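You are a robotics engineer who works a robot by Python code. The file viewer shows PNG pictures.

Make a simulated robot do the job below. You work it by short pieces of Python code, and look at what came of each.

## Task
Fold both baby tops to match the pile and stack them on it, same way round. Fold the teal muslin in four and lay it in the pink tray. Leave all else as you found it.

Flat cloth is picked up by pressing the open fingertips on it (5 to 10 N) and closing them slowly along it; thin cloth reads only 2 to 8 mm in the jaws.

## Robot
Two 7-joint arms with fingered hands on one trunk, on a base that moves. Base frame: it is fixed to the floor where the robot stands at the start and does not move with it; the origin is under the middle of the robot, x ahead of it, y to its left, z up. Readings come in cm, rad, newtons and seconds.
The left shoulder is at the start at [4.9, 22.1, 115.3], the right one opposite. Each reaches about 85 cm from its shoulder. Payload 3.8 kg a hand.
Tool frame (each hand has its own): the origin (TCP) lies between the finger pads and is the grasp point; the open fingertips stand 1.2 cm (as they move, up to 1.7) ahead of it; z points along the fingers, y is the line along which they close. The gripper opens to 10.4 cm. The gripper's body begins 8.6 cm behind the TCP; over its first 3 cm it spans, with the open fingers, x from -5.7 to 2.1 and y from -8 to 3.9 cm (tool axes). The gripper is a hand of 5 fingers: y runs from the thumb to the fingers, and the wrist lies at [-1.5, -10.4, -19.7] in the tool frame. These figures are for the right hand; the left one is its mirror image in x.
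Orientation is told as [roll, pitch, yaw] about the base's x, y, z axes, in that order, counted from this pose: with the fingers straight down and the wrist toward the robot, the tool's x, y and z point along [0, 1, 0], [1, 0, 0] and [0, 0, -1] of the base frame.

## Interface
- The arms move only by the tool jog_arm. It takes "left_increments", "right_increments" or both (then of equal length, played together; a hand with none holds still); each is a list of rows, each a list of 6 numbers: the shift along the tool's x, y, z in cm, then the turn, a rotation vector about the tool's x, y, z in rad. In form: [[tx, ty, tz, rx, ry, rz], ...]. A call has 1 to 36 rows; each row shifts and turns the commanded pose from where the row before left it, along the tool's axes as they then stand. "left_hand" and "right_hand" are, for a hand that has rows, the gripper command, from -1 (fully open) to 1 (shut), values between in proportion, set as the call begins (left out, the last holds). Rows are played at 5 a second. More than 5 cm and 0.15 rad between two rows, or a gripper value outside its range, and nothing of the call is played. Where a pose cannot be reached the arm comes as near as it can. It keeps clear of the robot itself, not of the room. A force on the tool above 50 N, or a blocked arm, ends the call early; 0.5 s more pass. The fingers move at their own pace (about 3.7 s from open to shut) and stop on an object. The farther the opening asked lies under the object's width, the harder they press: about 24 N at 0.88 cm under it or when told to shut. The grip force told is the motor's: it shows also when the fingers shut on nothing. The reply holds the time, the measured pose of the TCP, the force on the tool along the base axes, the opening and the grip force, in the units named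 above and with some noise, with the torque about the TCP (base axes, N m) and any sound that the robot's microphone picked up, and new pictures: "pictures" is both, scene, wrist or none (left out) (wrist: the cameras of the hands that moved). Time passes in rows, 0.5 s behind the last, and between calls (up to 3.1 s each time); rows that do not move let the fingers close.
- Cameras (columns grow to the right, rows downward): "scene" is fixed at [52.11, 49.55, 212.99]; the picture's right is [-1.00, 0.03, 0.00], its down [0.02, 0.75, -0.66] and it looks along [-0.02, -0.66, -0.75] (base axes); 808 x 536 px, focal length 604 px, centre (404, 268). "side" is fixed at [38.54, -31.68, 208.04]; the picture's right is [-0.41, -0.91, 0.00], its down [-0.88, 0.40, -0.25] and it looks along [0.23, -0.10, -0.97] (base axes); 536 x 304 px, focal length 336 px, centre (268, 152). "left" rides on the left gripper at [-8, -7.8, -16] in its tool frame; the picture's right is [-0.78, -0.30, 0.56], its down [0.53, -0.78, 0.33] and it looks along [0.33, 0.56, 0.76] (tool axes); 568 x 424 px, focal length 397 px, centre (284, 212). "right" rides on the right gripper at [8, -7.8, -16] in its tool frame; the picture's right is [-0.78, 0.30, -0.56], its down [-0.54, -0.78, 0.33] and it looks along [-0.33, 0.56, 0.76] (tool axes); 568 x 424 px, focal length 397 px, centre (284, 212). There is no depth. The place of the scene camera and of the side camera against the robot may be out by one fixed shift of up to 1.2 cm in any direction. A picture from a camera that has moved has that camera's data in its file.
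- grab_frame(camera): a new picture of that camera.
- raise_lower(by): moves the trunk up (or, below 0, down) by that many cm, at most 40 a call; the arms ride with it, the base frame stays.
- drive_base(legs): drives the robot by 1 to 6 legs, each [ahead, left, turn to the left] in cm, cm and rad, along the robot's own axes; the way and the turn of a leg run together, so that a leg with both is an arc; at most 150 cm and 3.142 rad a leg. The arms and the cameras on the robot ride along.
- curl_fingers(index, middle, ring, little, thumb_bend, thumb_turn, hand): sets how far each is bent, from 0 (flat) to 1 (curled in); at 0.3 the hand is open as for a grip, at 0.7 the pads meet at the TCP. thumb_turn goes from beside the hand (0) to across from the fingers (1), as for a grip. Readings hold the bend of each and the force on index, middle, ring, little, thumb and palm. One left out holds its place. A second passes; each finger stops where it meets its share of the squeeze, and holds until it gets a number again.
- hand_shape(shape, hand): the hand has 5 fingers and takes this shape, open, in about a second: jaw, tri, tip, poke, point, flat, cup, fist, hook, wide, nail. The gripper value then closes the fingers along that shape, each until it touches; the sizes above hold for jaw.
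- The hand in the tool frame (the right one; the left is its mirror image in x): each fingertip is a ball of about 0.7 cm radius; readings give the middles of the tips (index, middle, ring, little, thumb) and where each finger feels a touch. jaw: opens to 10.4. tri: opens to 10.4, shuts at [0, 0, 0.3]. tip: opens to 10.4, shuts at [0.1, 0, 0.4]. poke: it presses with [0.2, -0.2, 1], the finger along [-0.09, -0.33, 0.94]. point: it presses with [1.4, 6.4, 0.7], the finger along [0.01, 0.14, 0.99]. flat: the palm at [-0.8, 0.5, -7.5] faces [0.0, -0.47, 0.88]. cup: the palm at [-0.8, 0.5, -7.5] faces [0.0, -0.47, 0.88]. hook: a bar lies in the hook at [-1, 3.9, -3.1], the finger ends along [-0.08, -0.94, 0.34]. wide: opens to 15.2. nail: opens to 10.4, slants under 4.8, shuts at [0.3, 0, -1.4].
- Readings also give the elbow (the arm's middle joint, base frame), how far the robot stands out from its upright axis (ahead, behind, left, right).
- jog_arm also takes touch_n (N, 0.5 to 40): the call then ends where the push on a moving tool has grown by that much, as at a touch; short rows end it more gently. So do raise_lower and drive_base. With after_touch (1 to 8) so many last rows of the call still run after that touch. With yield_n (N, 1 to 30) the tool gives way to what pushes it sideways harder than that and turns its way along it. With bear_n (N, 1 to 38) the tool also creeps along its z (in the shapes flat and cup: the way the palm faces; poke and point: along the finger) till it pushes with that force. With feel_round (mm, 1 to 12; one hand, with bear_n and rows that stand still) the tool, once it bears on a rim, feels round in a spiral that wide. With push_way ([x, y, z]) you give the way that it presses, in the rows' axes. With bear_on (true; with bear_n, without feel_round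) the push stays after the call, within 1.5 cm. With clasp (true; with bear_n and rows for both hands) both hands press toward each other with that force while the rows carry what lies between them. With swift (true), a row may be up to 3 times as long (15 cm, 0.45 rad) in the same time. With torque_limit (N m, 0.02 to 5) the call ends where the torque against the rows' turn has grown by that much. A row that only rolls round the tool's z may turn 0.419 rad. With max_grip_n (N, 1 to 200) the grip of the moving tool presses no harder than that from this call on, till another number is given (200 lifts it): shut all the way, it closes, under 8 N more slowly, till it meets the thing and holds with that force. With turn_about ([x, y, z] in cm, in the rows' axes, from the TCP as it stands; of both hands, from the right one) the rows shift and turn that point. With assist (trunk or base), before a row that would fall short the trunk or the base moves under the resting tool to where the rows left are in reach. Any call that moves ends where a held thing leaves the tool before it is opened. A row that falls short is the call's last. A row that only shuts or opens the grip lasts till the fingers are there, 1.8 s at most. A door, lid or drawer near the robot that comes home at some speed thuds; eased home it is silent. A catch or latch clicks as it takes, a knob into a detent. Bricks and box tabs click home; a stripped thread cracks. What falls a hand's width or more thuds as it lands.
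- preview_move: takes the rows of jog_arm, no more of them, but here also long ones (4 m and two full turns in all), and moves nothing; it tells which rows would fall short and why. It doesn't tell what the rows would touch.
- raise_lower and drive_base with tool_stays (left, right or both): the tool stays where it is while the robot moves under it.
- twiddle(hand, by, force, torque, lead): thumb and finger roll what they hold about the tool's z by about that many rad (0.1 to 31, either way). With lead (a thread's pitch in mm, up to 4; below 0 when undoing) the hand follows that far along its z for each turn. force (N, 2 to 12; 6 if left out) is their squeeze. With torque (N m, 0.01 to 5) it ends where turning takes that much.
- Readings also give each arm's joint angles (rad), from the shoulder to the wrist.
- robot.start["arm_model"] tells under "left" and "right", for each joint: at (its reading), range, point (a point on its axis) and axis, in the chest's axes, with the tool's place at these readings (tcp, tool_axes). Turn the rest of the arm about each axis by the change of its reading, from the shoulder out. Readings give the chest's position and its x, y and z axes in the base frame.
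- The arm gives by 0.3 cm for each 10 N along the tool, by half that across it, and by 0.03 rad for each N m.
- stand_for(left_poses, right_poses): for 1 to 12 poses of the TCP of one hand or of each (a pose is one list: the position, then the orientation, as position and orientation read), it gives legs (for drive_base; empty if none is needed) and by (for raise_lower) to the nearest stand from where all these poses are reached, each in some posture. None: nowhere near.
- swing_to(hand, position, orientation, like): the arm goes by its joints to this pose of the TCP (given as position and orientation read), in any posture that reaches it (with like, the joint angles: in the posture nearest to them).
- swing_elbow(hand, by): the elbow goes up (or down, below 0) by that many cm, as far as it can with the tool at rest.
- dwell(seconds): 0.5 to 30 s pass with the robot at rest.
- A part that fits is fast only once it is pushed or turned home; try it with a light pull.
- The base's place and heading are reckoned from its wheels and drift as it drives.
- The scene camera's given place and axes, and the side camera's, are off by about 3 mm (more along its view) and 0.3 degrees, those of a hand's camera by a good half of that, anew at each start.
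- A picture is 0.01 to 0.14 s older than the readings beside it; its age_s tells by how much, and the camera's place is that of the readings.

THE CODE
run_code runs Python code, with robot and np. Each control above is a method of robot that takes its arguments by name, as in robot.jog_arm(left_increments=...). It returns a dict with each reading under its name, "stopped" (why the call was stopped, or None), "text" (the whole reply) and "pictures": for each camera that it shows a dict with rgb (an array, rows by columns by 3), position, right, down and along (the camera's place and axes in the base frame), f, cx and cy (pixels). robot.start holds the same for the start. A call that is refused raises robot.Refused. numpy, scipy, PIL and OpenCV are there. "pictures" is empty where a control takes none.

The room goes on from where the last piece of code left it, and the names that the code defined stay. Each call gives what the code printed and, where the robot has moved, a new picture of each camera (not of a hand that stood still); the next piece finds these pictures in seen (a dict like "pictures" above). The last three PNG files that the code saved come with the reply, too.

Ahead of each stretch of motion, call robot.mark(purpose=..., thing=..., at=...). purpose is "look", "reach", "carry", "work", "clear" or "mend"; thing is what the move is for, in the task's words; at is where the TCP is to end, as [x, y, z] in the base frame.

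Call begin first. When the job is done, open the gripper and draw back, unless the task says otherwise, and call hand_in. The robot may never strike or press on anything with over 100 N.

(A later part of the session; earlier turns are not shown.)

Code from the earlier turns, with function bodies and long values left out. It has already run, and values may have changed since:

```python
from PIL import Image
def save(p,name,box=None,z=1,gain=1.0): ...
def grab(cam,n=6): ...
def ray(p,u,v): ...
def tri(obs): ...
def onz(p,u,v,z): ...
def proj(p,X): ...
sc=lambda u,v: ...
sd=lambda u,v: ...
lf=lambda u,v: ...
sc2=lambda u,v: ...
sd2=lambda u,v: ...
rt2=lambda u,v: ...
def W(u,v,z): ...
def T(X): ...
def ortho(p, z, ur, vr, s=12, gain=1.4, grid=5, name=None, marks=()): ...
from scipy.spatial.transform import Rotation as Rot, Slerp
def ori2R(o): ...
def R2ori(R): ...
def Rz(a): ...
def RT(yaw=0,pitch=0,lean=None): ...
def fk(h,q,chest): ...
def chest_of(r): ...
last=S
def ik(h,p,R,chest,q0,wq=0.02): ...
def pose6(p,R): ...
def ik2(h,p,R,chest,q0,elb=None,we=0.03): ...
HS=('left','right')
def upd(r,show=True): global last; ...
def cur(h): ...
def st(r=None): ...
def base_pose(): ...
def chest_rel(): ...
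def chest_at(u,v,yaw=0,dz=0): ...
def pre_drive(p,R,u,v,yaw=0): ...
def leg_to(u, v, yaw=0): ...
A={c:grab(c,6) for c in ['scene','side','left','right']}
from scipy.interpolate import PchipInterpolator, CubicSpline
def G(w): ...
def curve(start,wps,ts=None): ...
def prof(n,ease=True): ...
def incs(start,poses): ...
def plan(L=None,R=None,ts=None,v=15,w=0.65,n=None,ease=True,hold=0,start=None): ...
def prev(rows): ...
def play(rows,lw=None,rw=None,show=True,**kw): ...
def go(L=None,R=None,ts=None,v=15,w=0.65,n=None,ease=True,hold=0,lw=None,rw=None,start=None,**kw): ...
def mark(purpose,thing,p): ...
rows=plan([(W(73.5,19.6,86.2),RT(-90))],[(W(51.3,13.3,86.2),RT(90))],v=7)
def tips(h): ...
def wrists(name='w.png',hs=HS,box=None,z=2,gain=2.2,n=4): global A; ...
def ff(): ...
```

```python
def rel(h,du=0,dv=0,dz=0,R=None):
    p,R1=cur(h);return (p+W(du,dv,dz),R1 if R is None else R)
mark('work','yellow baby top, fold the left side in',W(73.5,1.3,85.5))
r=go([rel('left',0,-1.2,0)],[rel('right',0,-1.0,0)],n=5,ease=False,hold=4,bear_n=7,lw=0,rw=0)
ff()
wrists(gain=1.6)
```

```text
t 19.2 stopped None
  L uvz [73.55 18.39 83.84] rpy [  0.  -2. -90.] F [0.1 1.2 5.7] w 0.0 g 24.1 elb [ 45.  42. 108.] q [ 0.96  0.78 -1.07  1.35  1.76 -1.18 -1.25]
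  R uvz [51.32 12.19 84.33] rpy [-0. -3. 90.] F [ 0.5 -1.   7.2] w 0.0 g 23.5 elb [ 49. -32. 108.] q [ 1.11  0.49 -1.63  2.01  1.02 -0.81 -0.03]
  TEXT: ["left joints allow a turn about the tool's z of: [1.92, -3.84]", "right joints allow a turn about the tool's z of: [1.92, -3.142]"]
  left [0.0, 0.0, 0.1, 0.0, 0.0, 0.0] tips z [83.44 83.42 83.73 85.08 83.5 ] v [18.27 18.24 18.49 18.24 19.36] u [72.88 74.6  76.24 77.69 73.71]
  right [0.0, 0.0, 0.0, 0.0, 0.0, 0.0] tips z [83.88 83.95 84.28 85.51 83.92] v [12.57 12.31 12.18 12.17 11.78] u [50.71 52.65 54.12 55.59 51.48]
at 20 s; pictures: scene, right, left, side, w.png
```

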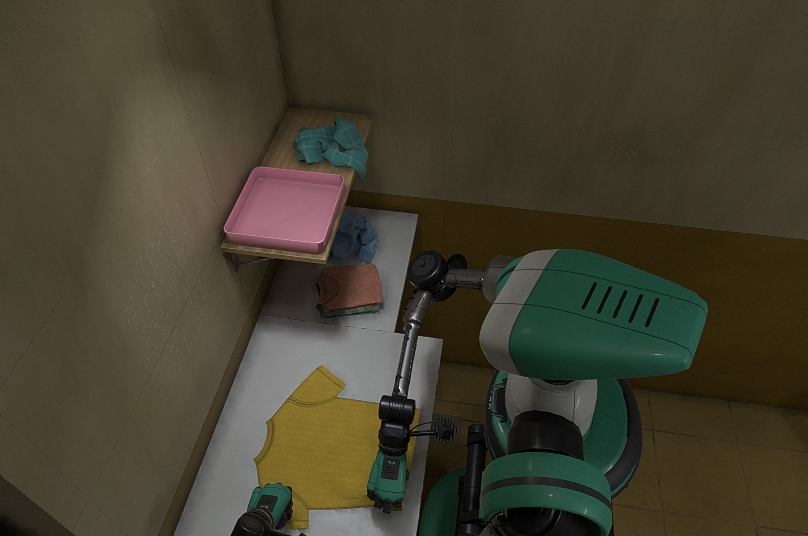

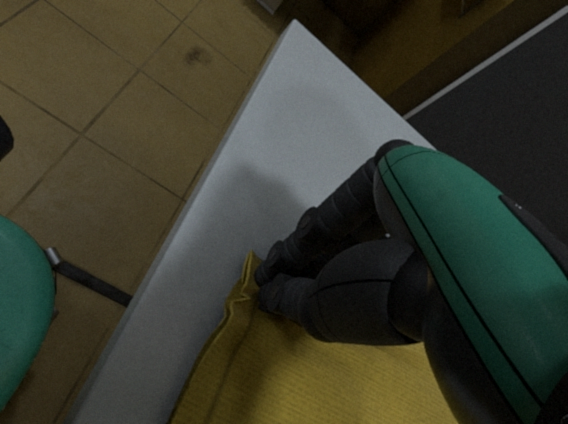

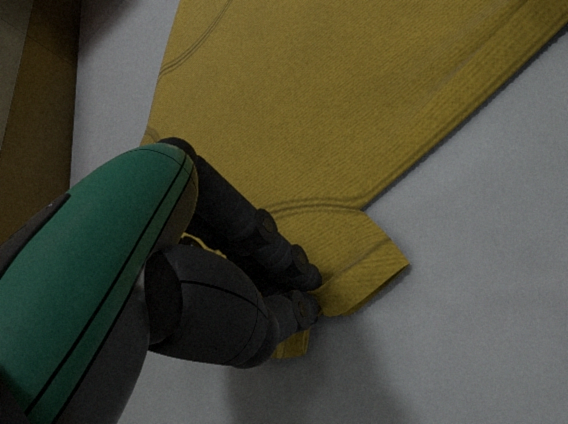

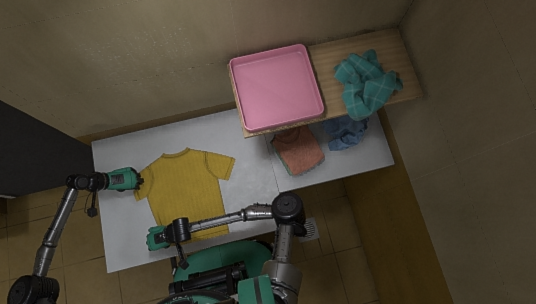

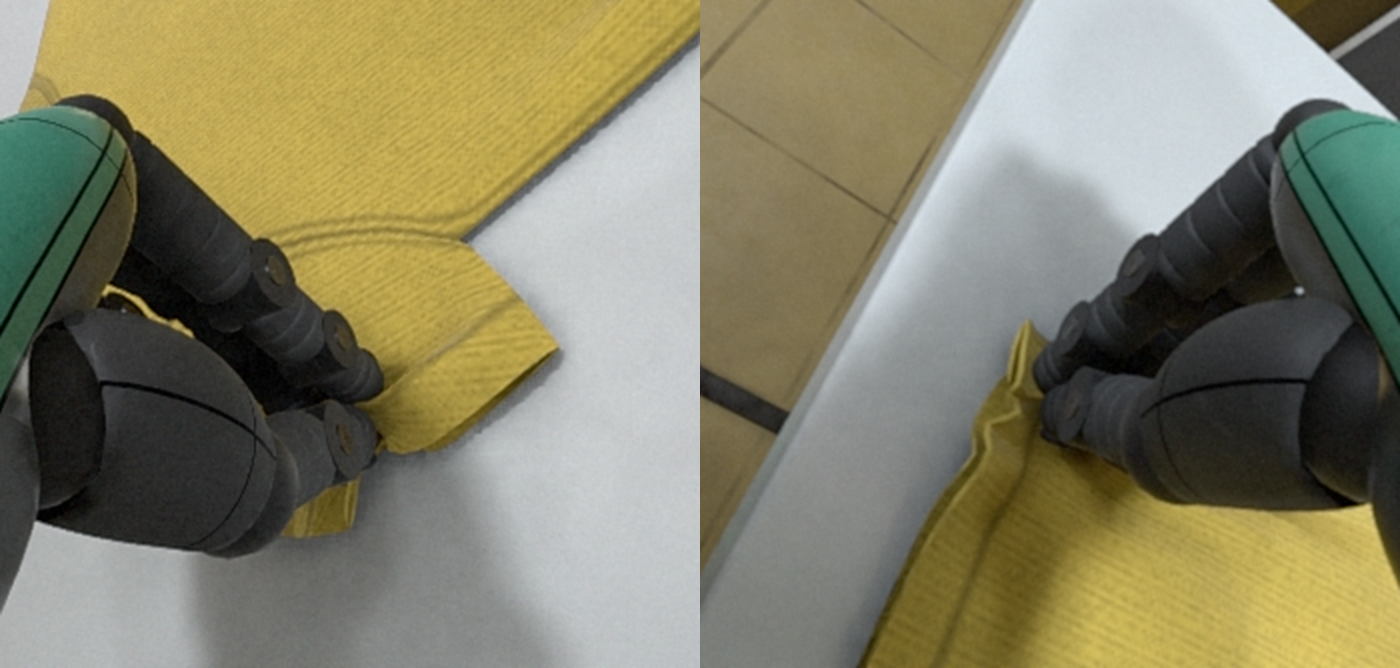

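```python
OFF=W(0.25,0.8,-0.6)
_grab=grab
def grab(cam,n=6):
    q=_grab(cam,n)
    if cam in('scene','side'): q['position']=np.array(q['position'])+OFF
    return q
ZT=83.2
def tops(name='t.png',ur=(42,92),vr=(-28,32),z=None,s=11,cams=('side','scene'),gain=1.4,marks=()):
    ims=[]
    for c in cams:
        A[c]=grab(c,4);ims.append(ortho(A[c],z or ZT,ur,vr,s,gain,marks=marks))
    o=Image.new('RGB',(sum(i.width for i in ims),ims[0].height));x=0
    for i in ims: o.paste(i,(x,0));x+=i.width
    o.save(name)
r=go([(W(73.5,17.3,87),RT(-90,0)),(W(73.5,14.5,89.5),RT(-90,-3))],[(W(51.3,11.9,85.6),RT(90,3)),(W(51.3,11.1,86.6),RT(90,6))],v=6)
wrists(gain=1.6);tops()
```

```text
t 22.5 stopped None
  L uvz [73.51 14.47 89.21] rpy [ -0.   3. -90.] F [0.1 0.3 0. ] w 0.0 g 24.3 elb [ 47.  41. 110.] q [ 1.07  0.73 -1.1   1.48  1.65 -1.25 -1.  ]
  R uvz [51.33 11.01 86.36] rpy [ 1. -6. 90.] F [ 0.3 -0.1 -0.3] w 0.0 g 24.1 elb [ 49. -34. 108.] q [ 1.12  0.58 -1.6   2.08  1.09 -0.77 -0.08]
  TEXT: ["left joints allow a turn about the tool's z of: [2.094, -3.665]", "right joints allow a turn about the tool's z of: [2.094, -3.142]"]
at 22 s; pictures: scene, right, left, side, w.png, t.png
```

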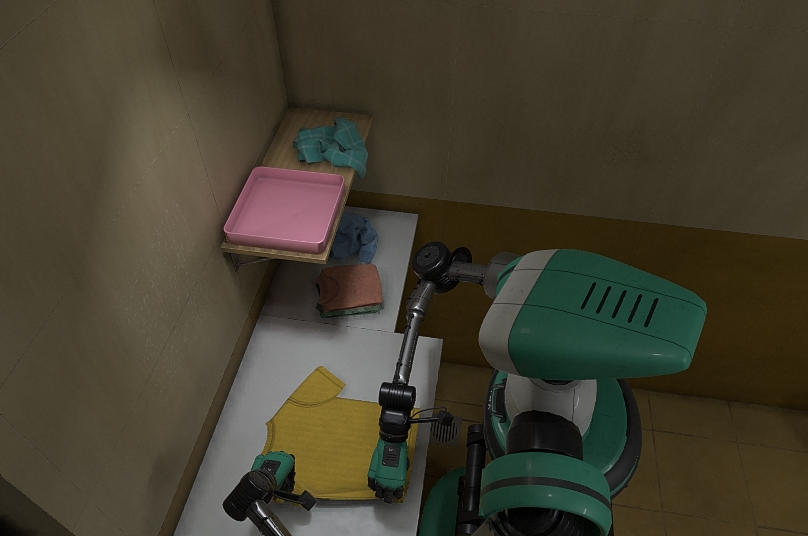

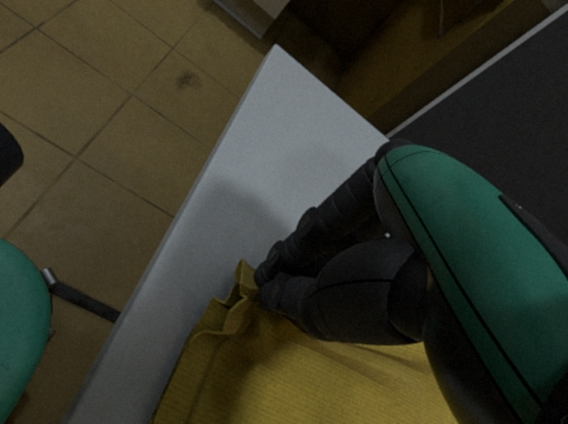

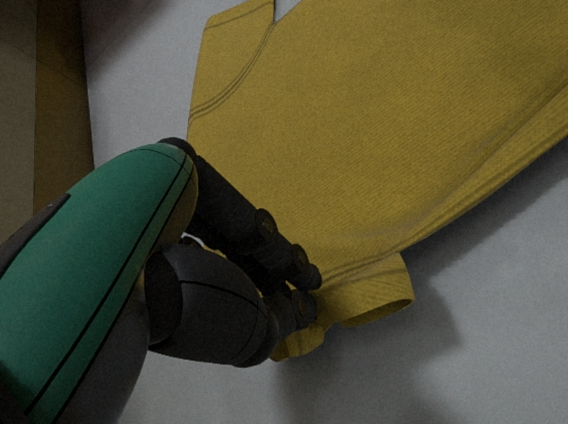

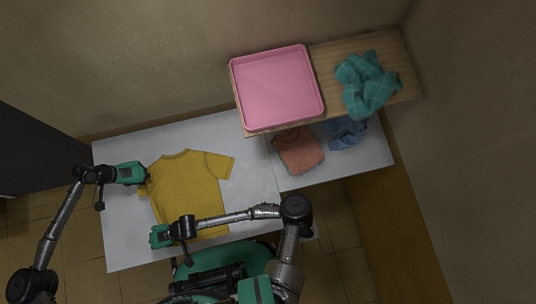

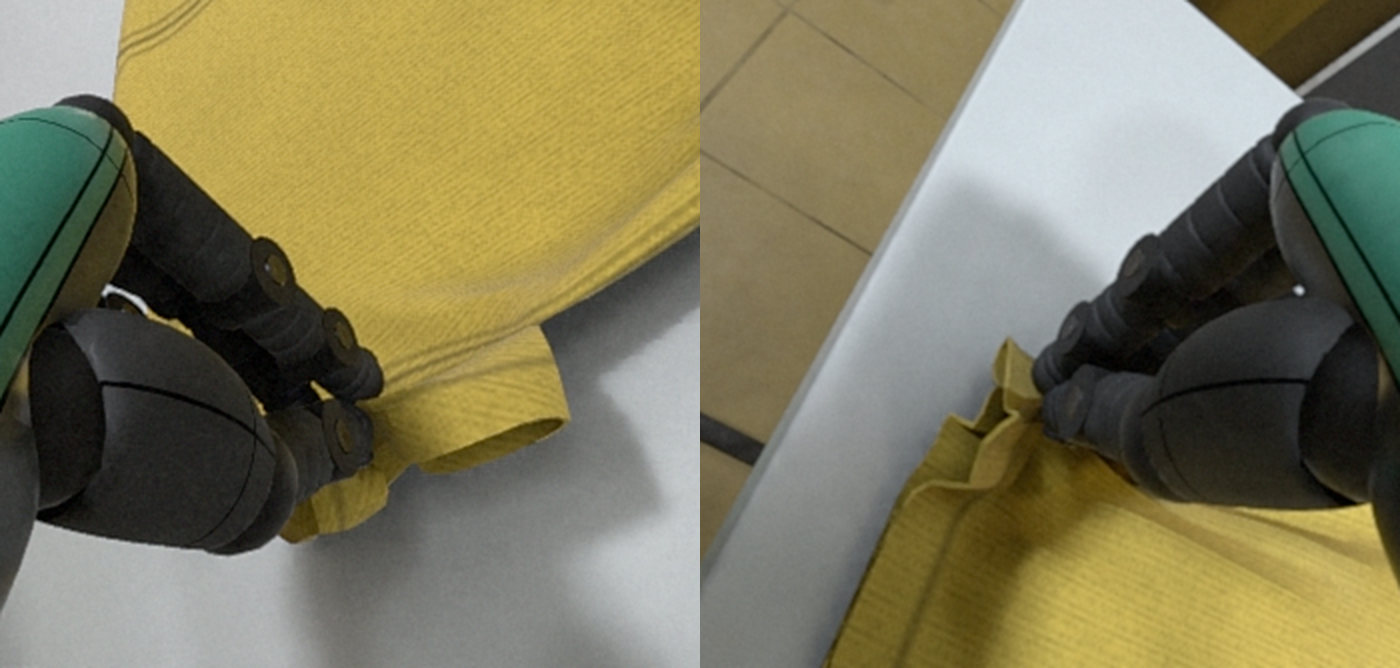

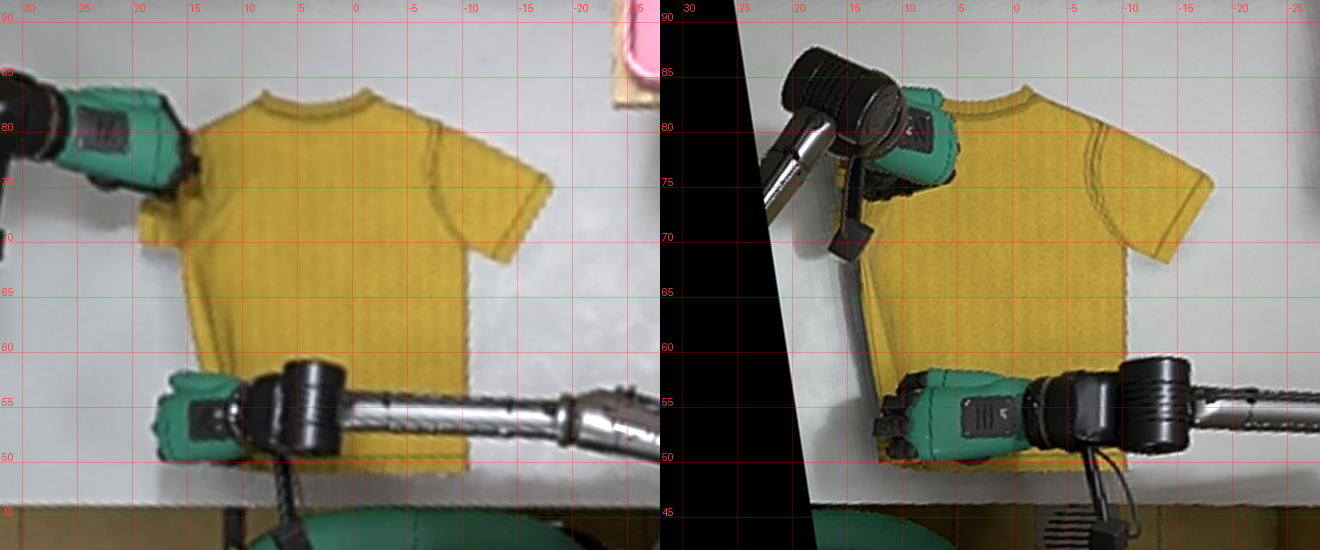

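```python
rows=plan([(W(73.5,10.4,90.8),RT(-90,-12)),(W(73.5,6,88.8),RT(-90,-24)),(W(73.5,2.6,85.6),RT(-90,-32))],
          [(W(51.3,10,87),RT(90,14)),(W(51.3,8.8,86.7),RT(90,24)),(W(51.3,7.6,85.6),RT(90,32))],v=7)
if 'every row' in prev(rows)['text']:
    r=play(rows)
    wrists(gain=1.6);tops()
```

```text
preview 15 rows: every row is in reach
left fingertips at the last pose, as now bent (base frame): [[72.1, -10.4, 85.2], [73.9, -10.7, 85.2], [75.4, -11.0, 85.6], [76.7, -12.2, 86.5], [73.0, -9.8, 85.8]]
right fingertips at the last pose, as now bent (base frame): [[51.4, -1.1, 85.5], [53.0, -1.5, 85.3], [54.6, -2.2, 85.5], [55.9, -3.1, 86.7], [51.9, -1.9, 85.2]]
t 26.0 stopped None
  L uvz [73.46  2.62 85.62] rpy [  0.  32. -90.] F [0.4 0.4 0. ] w 0.0 g 23.5 elb [ 54.  26. 111.] q [ 1.27  0.19 -1.42  1.16  1.25 -1.43 -0.61]
  R uvz [51.26  7.59 85.56] rpy [  0. -32.  90.] F [ 0.8 -0.4  0. ] w 0.0 g 23.8 elb [ 40. -41. 106.] q [ 0.8   0.87 -1.47  2.05  1.94 -0.35 -1.22]
  TEXT: ["left joints allow a turn about the tool's z of: [0.524, -2.618]", "right joints allow a turn about the tool's z of: [0.175, -4.712]"]
at 27 s; pictures: scene, right, left, side, w.png, t.png
```

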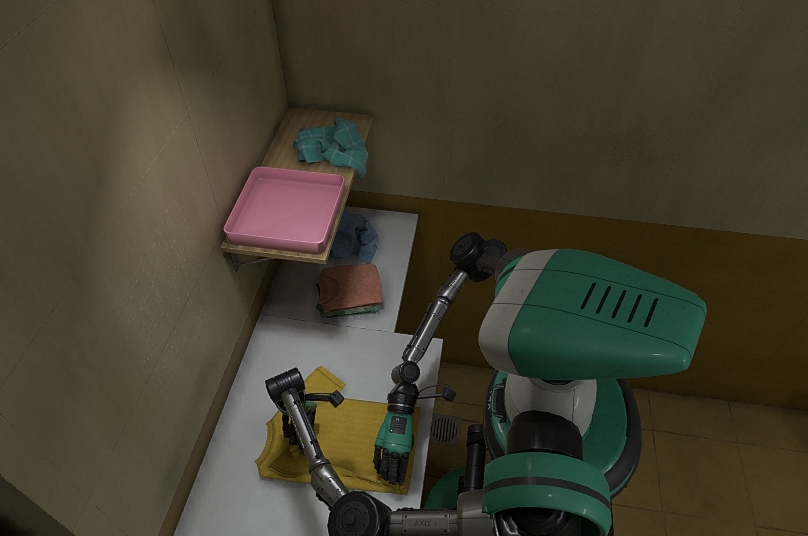

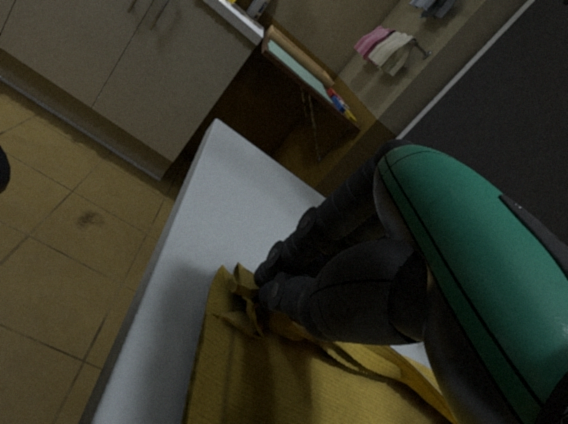

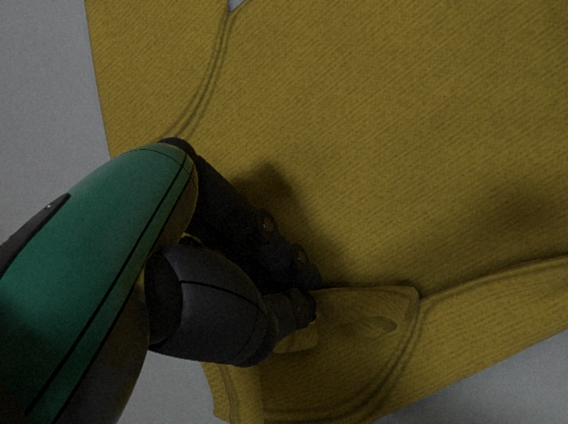

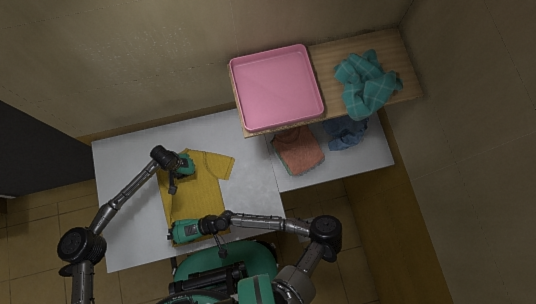

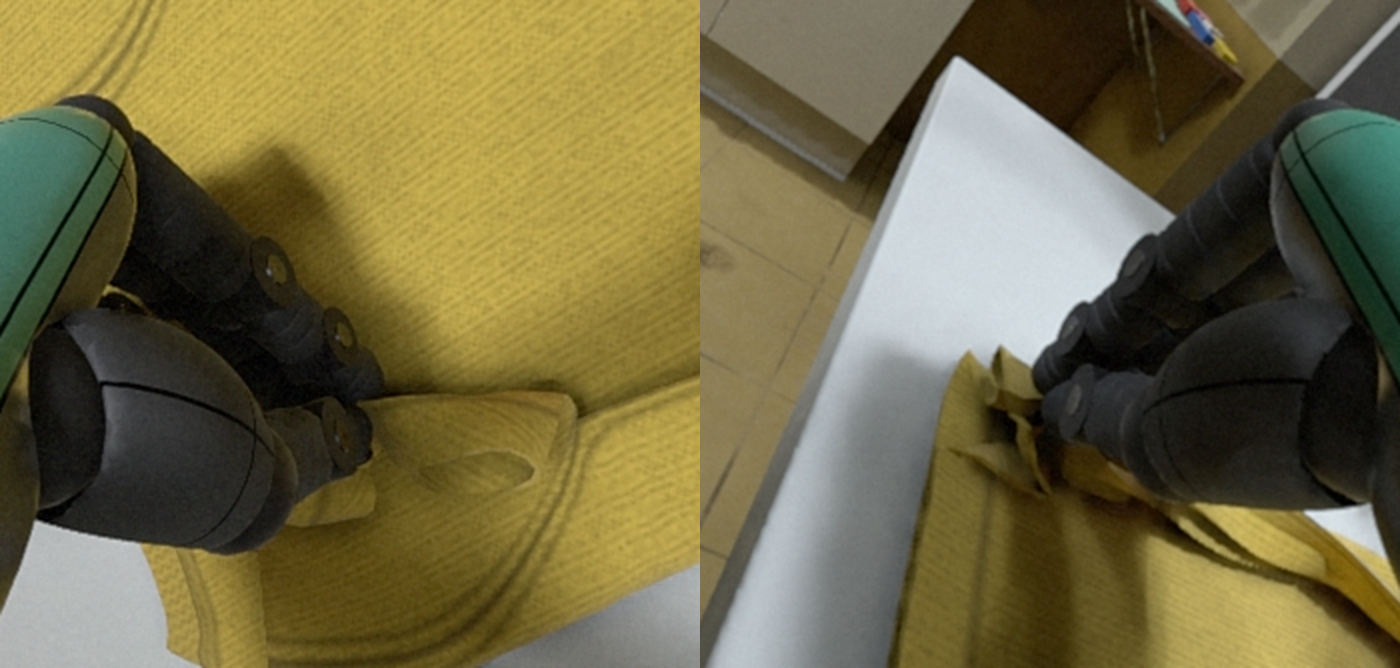

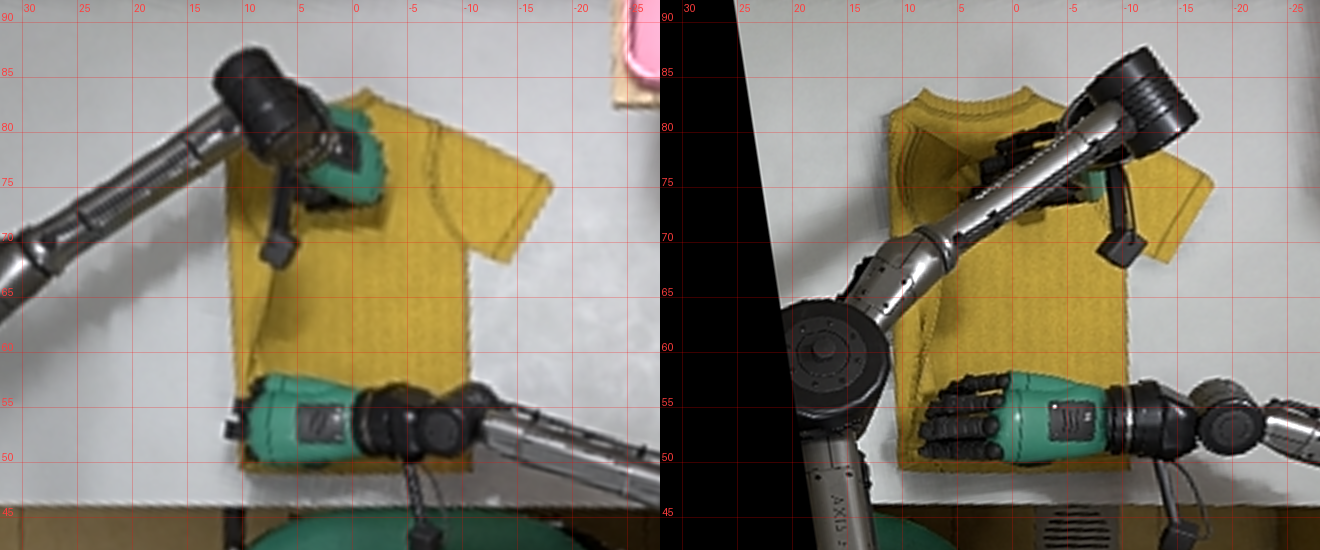

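```python
def zoom(cam,box,z,name,gain=2.0,gam=0.8,n=8):
    A[cam]=grab(cam,n)
    im=Image.fromarray((255*np.clip(A[cam]['rgb']*gain/255,0,1)**gam).astype(np.uint8)).crop(box)
    im.resize((int(im.width*z),int(im.height*z)),Image.LANCZOS).save(name)
zoom('right',(170,220,480,424),4,'a.png',2.4)
zoom('scene',(240,380,440,520),6,'b.png',1.7)
```

```text
at 27 s; pictures: a.png, b.png
```

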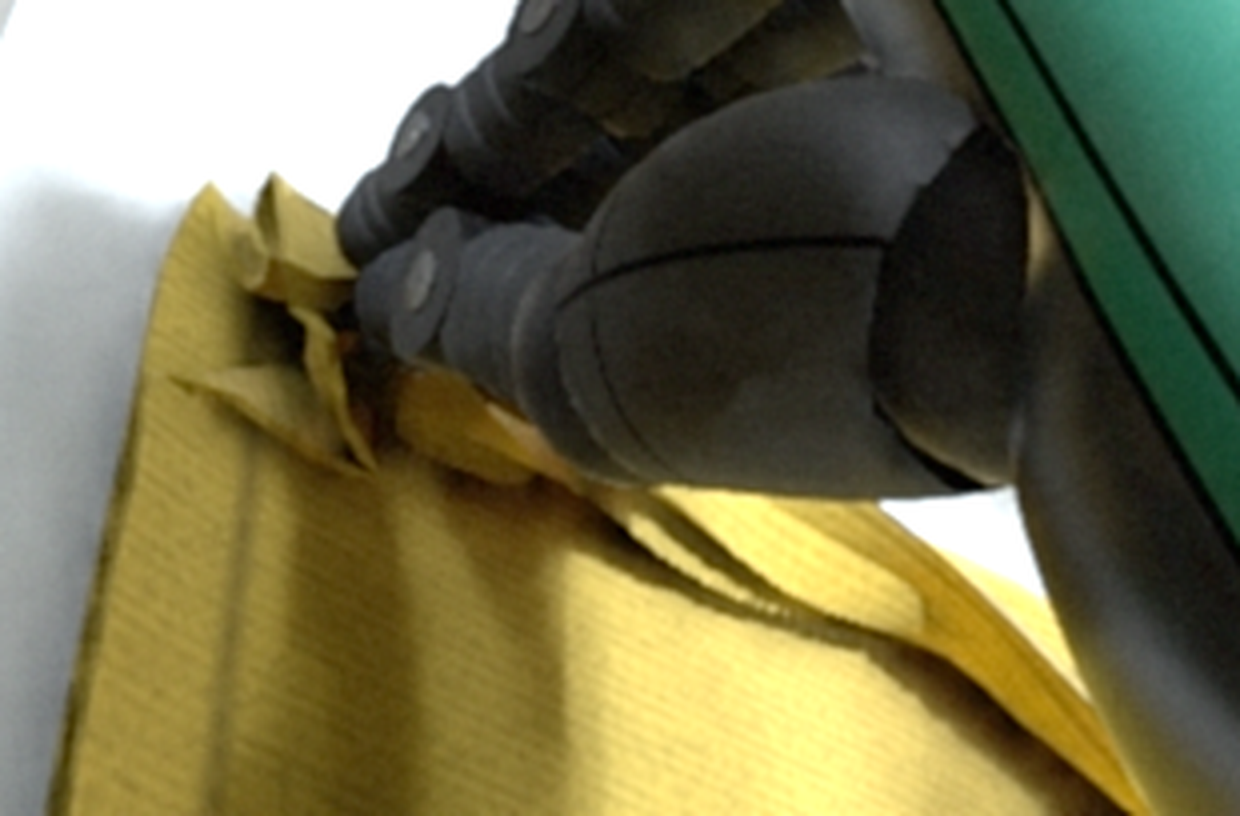

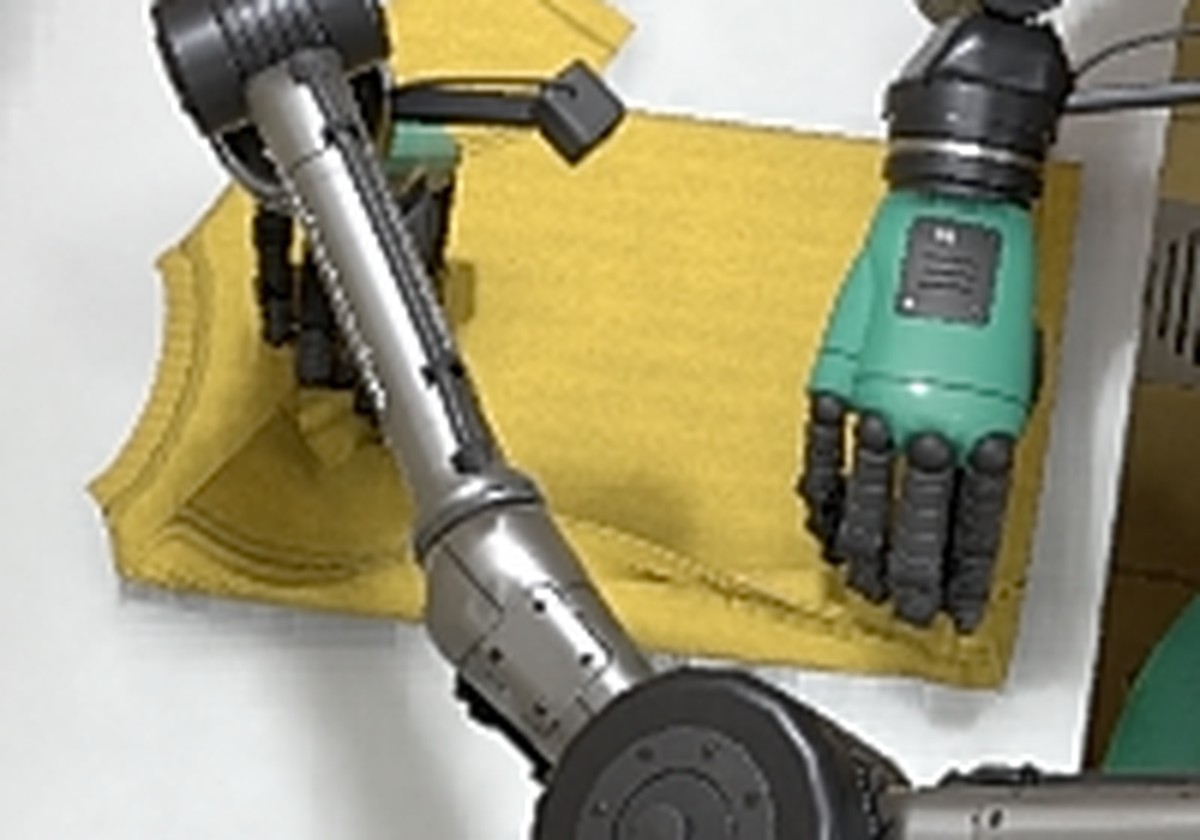

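```python
r=go([(W(73.5,0.3,85.1),RT(-90,-34))],[(W(51.0,5.8,85.5),RT(90,38))],v=4)
wrists('a.png',gain=1.8);tops('b.png')
```

```text
t 27.6 stopped None
  L uvz [73.45  0.31 85.06] rpy [  0.  34. -90.] F [0.1 0.6 0.2] w 0.0 g 24.1 elb [ 54.  23. 111.] q [ 1.28  0.08 -1.43  1.06  1.23 -1.44 -0.6 ]
  R uvz [51.05  5.83 85.49] rpy [ -0. -38.  90.] F [ 0.1 -0.1  0.2] w 0.0 g 24.1 elb [ 36. -42. 104.] q [ 0.57  0.91 -1.26  2.03  2.19 -0.46 -1.55]
  TEXT: ["left joints allow a turn about the tool's z of: [0.524, -2.269]", "right joints allow a turn about the tool's z of: [1.396, -4.538]"]
at 28 s; pictures: scene, right, left, side, a.png, b.png
```

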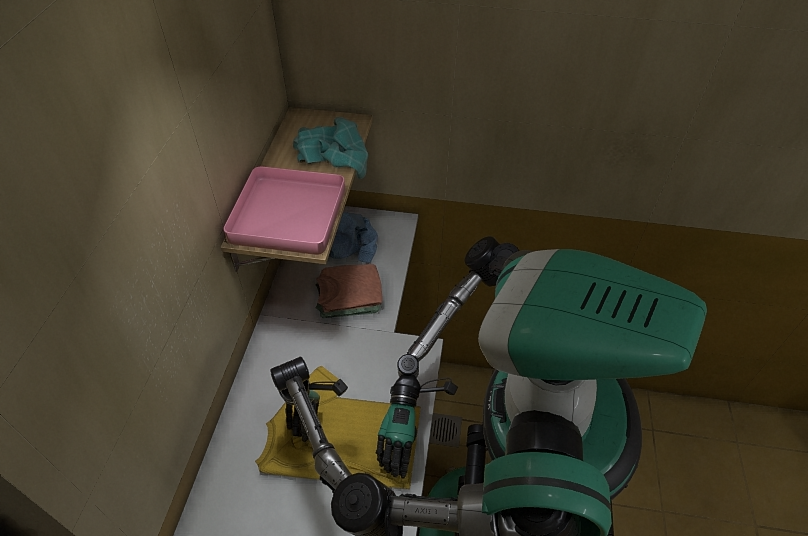

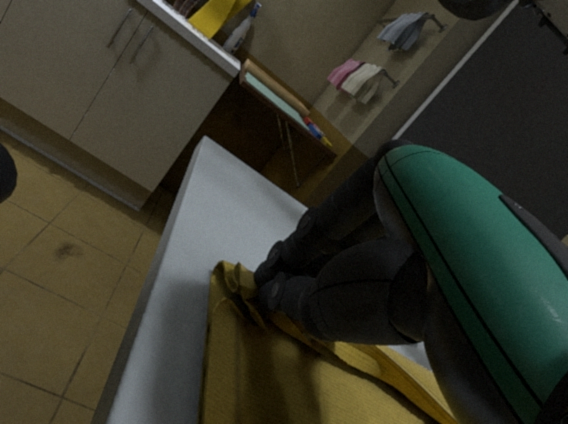

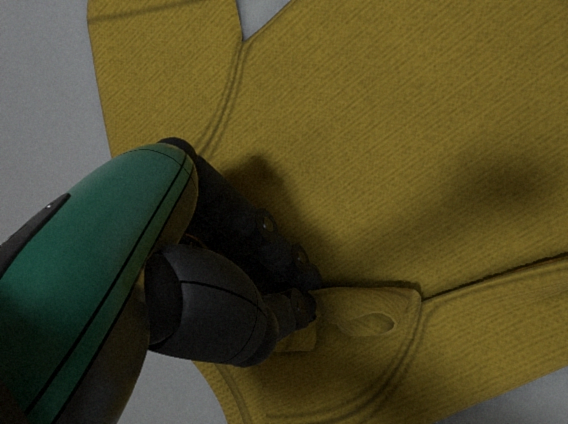

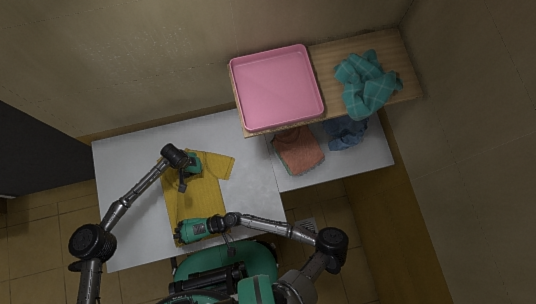

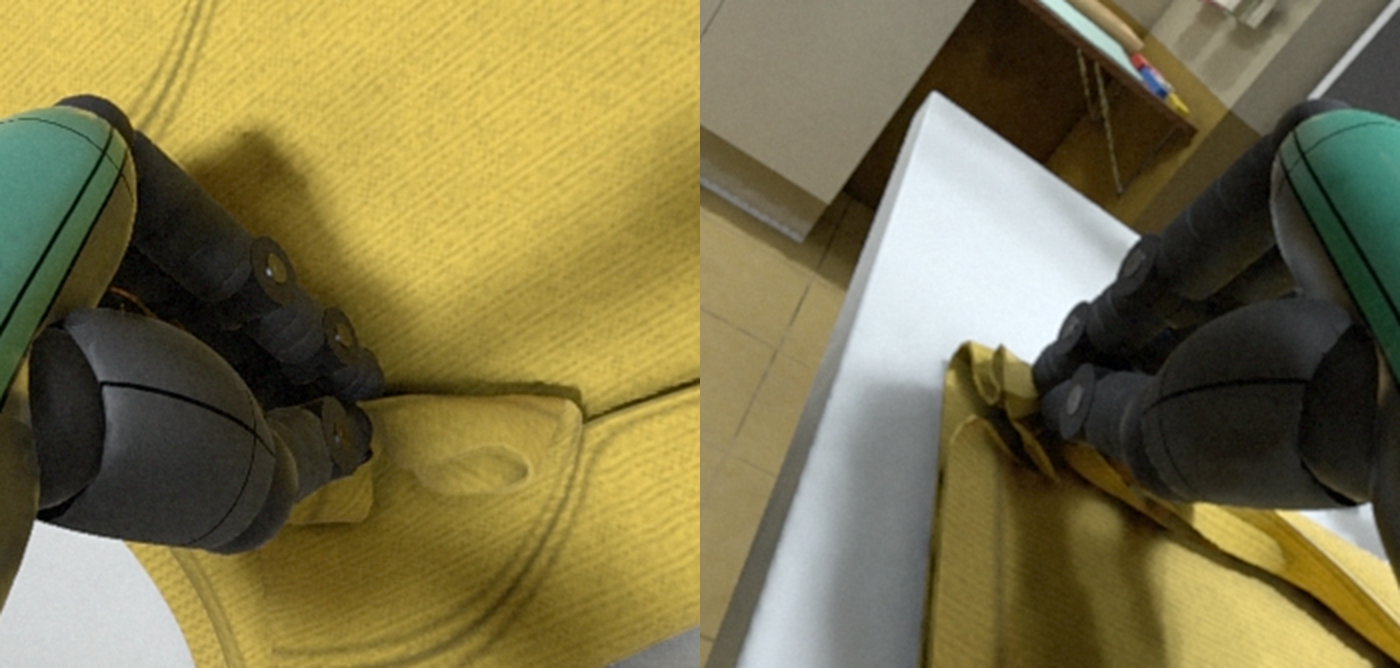

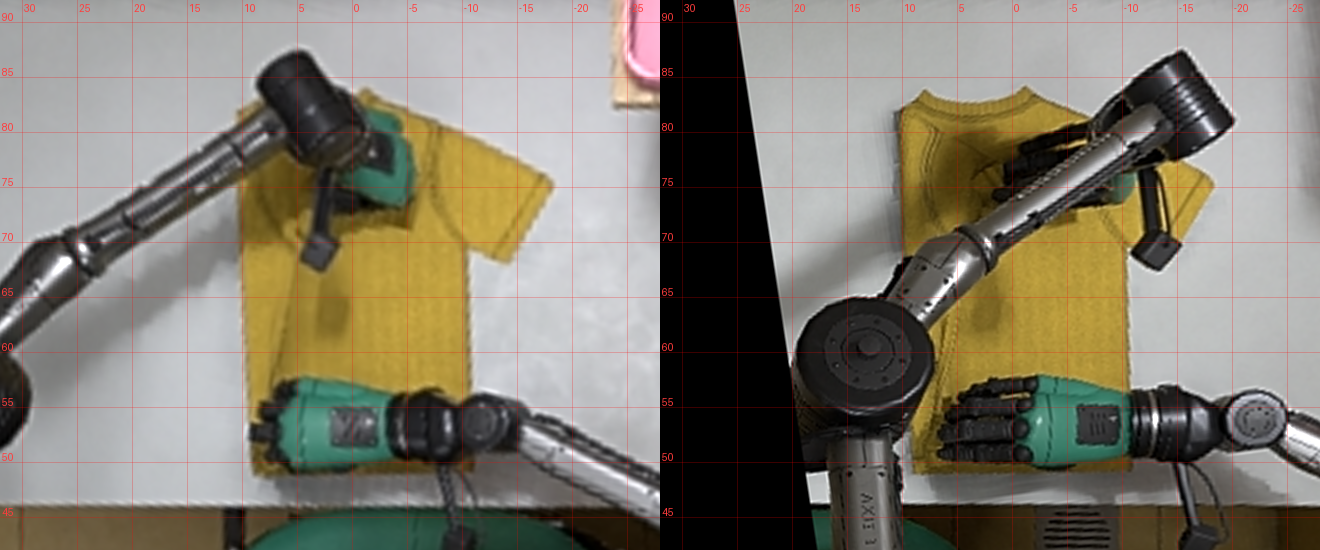

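```python
mark('clear','yellow baby top',W(73.5,-4,90))
r=go([(W(73.5,0.0,85.3),RT(-90,-12))],[(W(51.0,5.8,85.7),RT(90,14))],n=6,lw=3.4,rw=3.0)
wrists('a.png',gain=1.8);tops('b.png')
```

```text
t 29.6 stopped None
  L uvz [73.56  0.02 85.23] rpy [ -0.  12. -90.] F [0.2 0.3 0. ] w 3.53 g 0.0 elb [ 52.  30. 109.] q [ 1.16  0.3  -1.28  1.25  1.38 -1.22 -0.73]
  R uvz [50.96  5.85 85.74] rpy [ -0. -14.  90.] F [ 0.4 -0.5 -0.1] w 2.79 g 0.1 elb [ 45. -40. 111.] q [ 1.15  0.83 -1.72  2.17  1.25 -0.48 -0.32]
  TEXT: ["left joints allow a turn about the tool's z of: [0.873, -2.967]", "right joints allow a turn about the tool's z of: [2.269, -3.491]"]
at 30 s; pictures: scene, right, left, side, a.png, b.png
```

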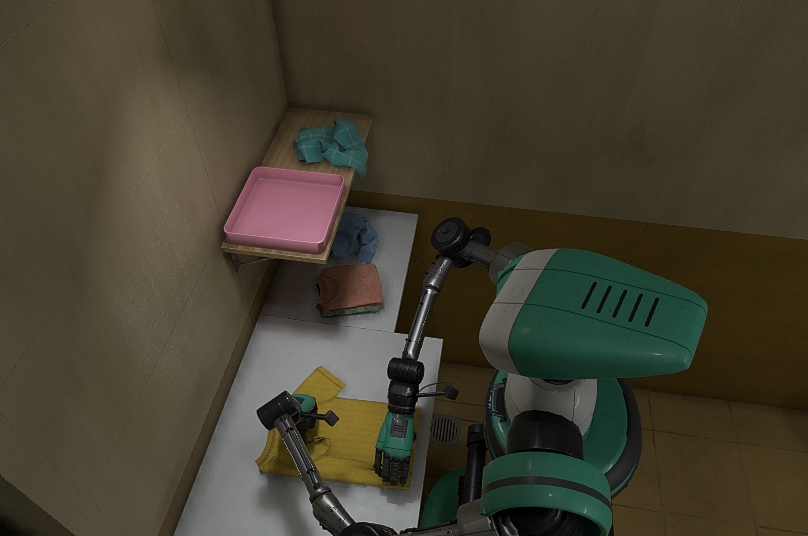

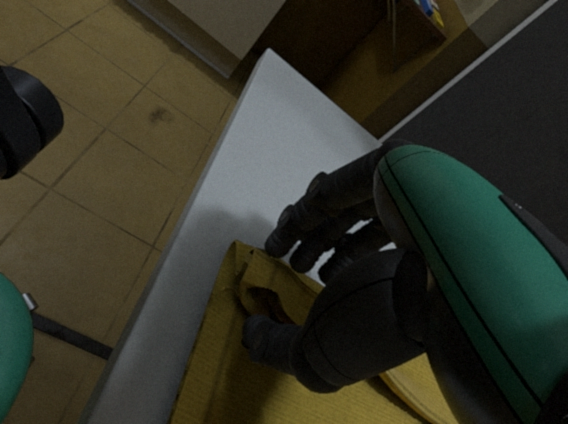

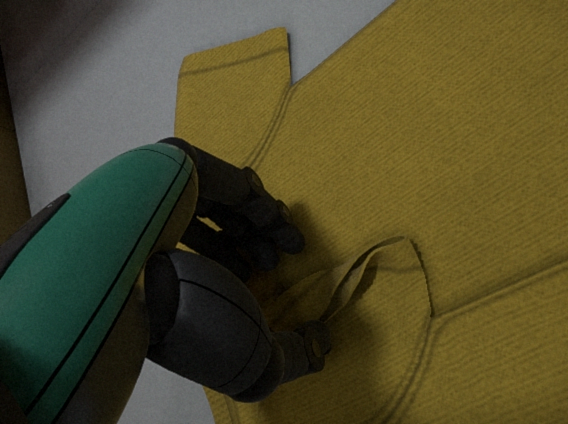

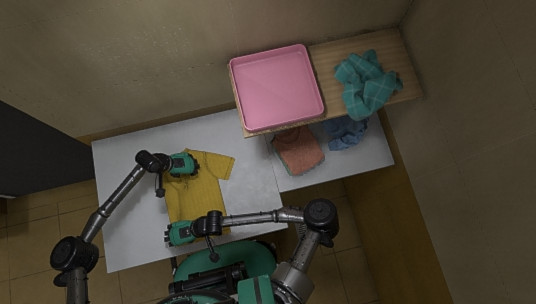

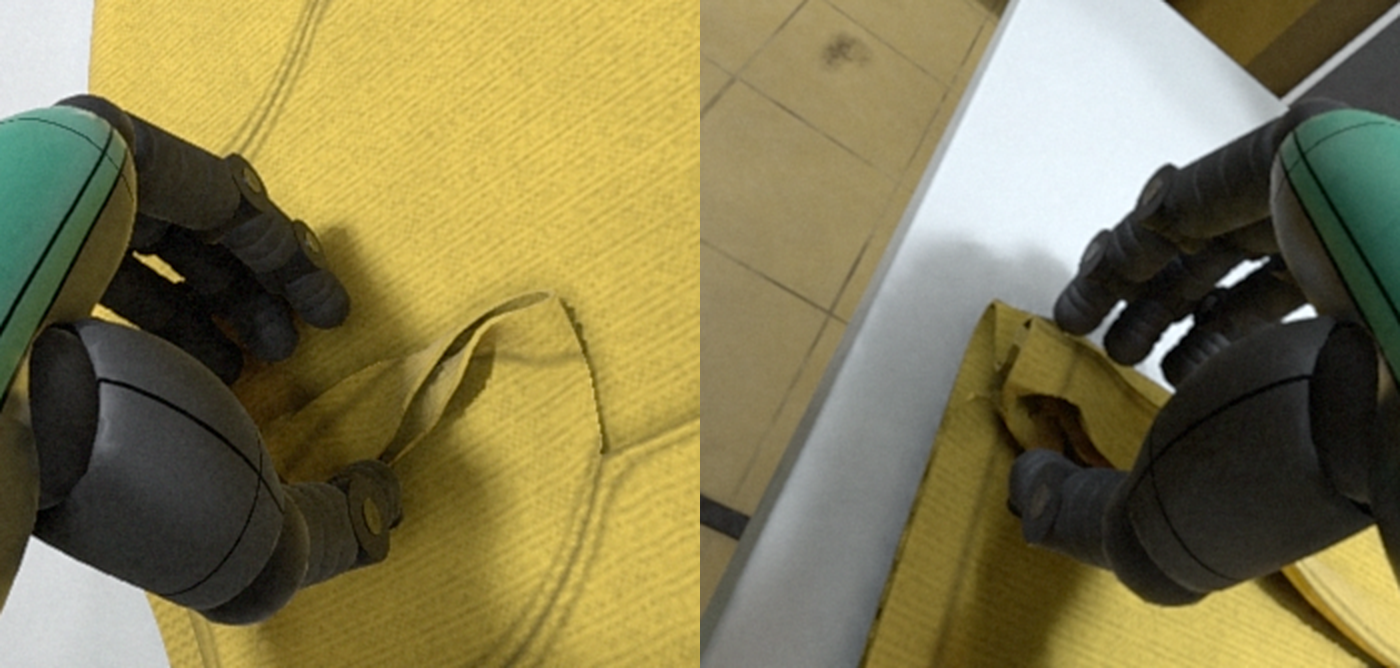

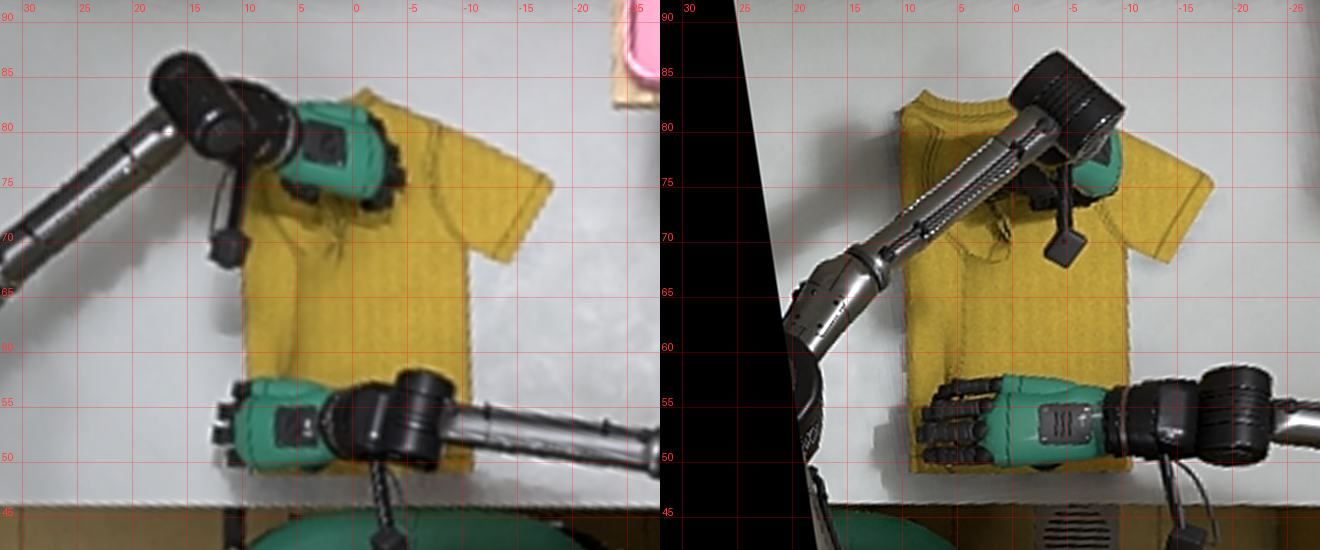

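```python
mark('reach','yellow baby top, right sleeve and hem corner',W(72.8,-13.4,84))
rows=plan([(W(73.8,-3.5,85.0),RT(-90,0)),(W(73.8,-7,85.3),RT(-90,2)),(W(73.2,-10.5,87.2),RT(-90,2)),(W(72.8,-13.3,87),RT(-90,2))],
          [(W(51.0,2.8,85.4),RT(90,0)),(W(51.0,-0.2,85.6),RT(90,0)),(W(51.1,-4.5,87.4),RT(90,2)),(W(51.2,-8.3,87),RT(90,2.5))],v=7)
if 'every row' in prev(rows)['text']:
    r=play(rows,lw=3.0,rw=2.6)
    wrists('a.png',gain=1.8);tops('b.png')
```

```text
preview 18 rows: every row is in reach
left fingertips at the last pose, as now bent (base frame): [[68.1, -28.5, 86.7], [69.8, -28.8, 86.7], [71.4, -29.2, 87.0], [72.9, -29.5, 88.3], [69.6, -23.8, 86.6]]
right fingertips at the last pose, as now bent (base frame): [[48.7, -15.2, 86.7], [50.4, -15.5, 86.7], [51.9, -15.8, 87.1], [53.5, -15.9, 88.3], [48.5, -19.7, 86.6]]
t 33.6 stopped None
  L uvz [ 72.76 -13.32  86.99] rpy [  0.  -2. -90.] F [0.3 0.3 0.1] w 2.91 g 0.0 elb [ 53.  23. 108.] q [ 1.13  0.06 -1.23  1.07  1.42 -1.04 -0.76]
  R uvz [51.26 -8.29 87.  ] rpy [ 0. -3. 90.] F [ 0.3 -0.3 -0.2] w 2.54 g 0.0 elb [ 37. -47. 117.] q [ 1.26  1.23 -1.72  2.31  1.55 -0.69 -0.68]
  TEXT: ["left joints allow a turn about the tool's z of: [0.524, -2.443]", "right joints allow a turn about the tool's z of: [0.524, -3.316]"]
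at 34 s; pictures: scene, right, left, side, a.png, b.png
```

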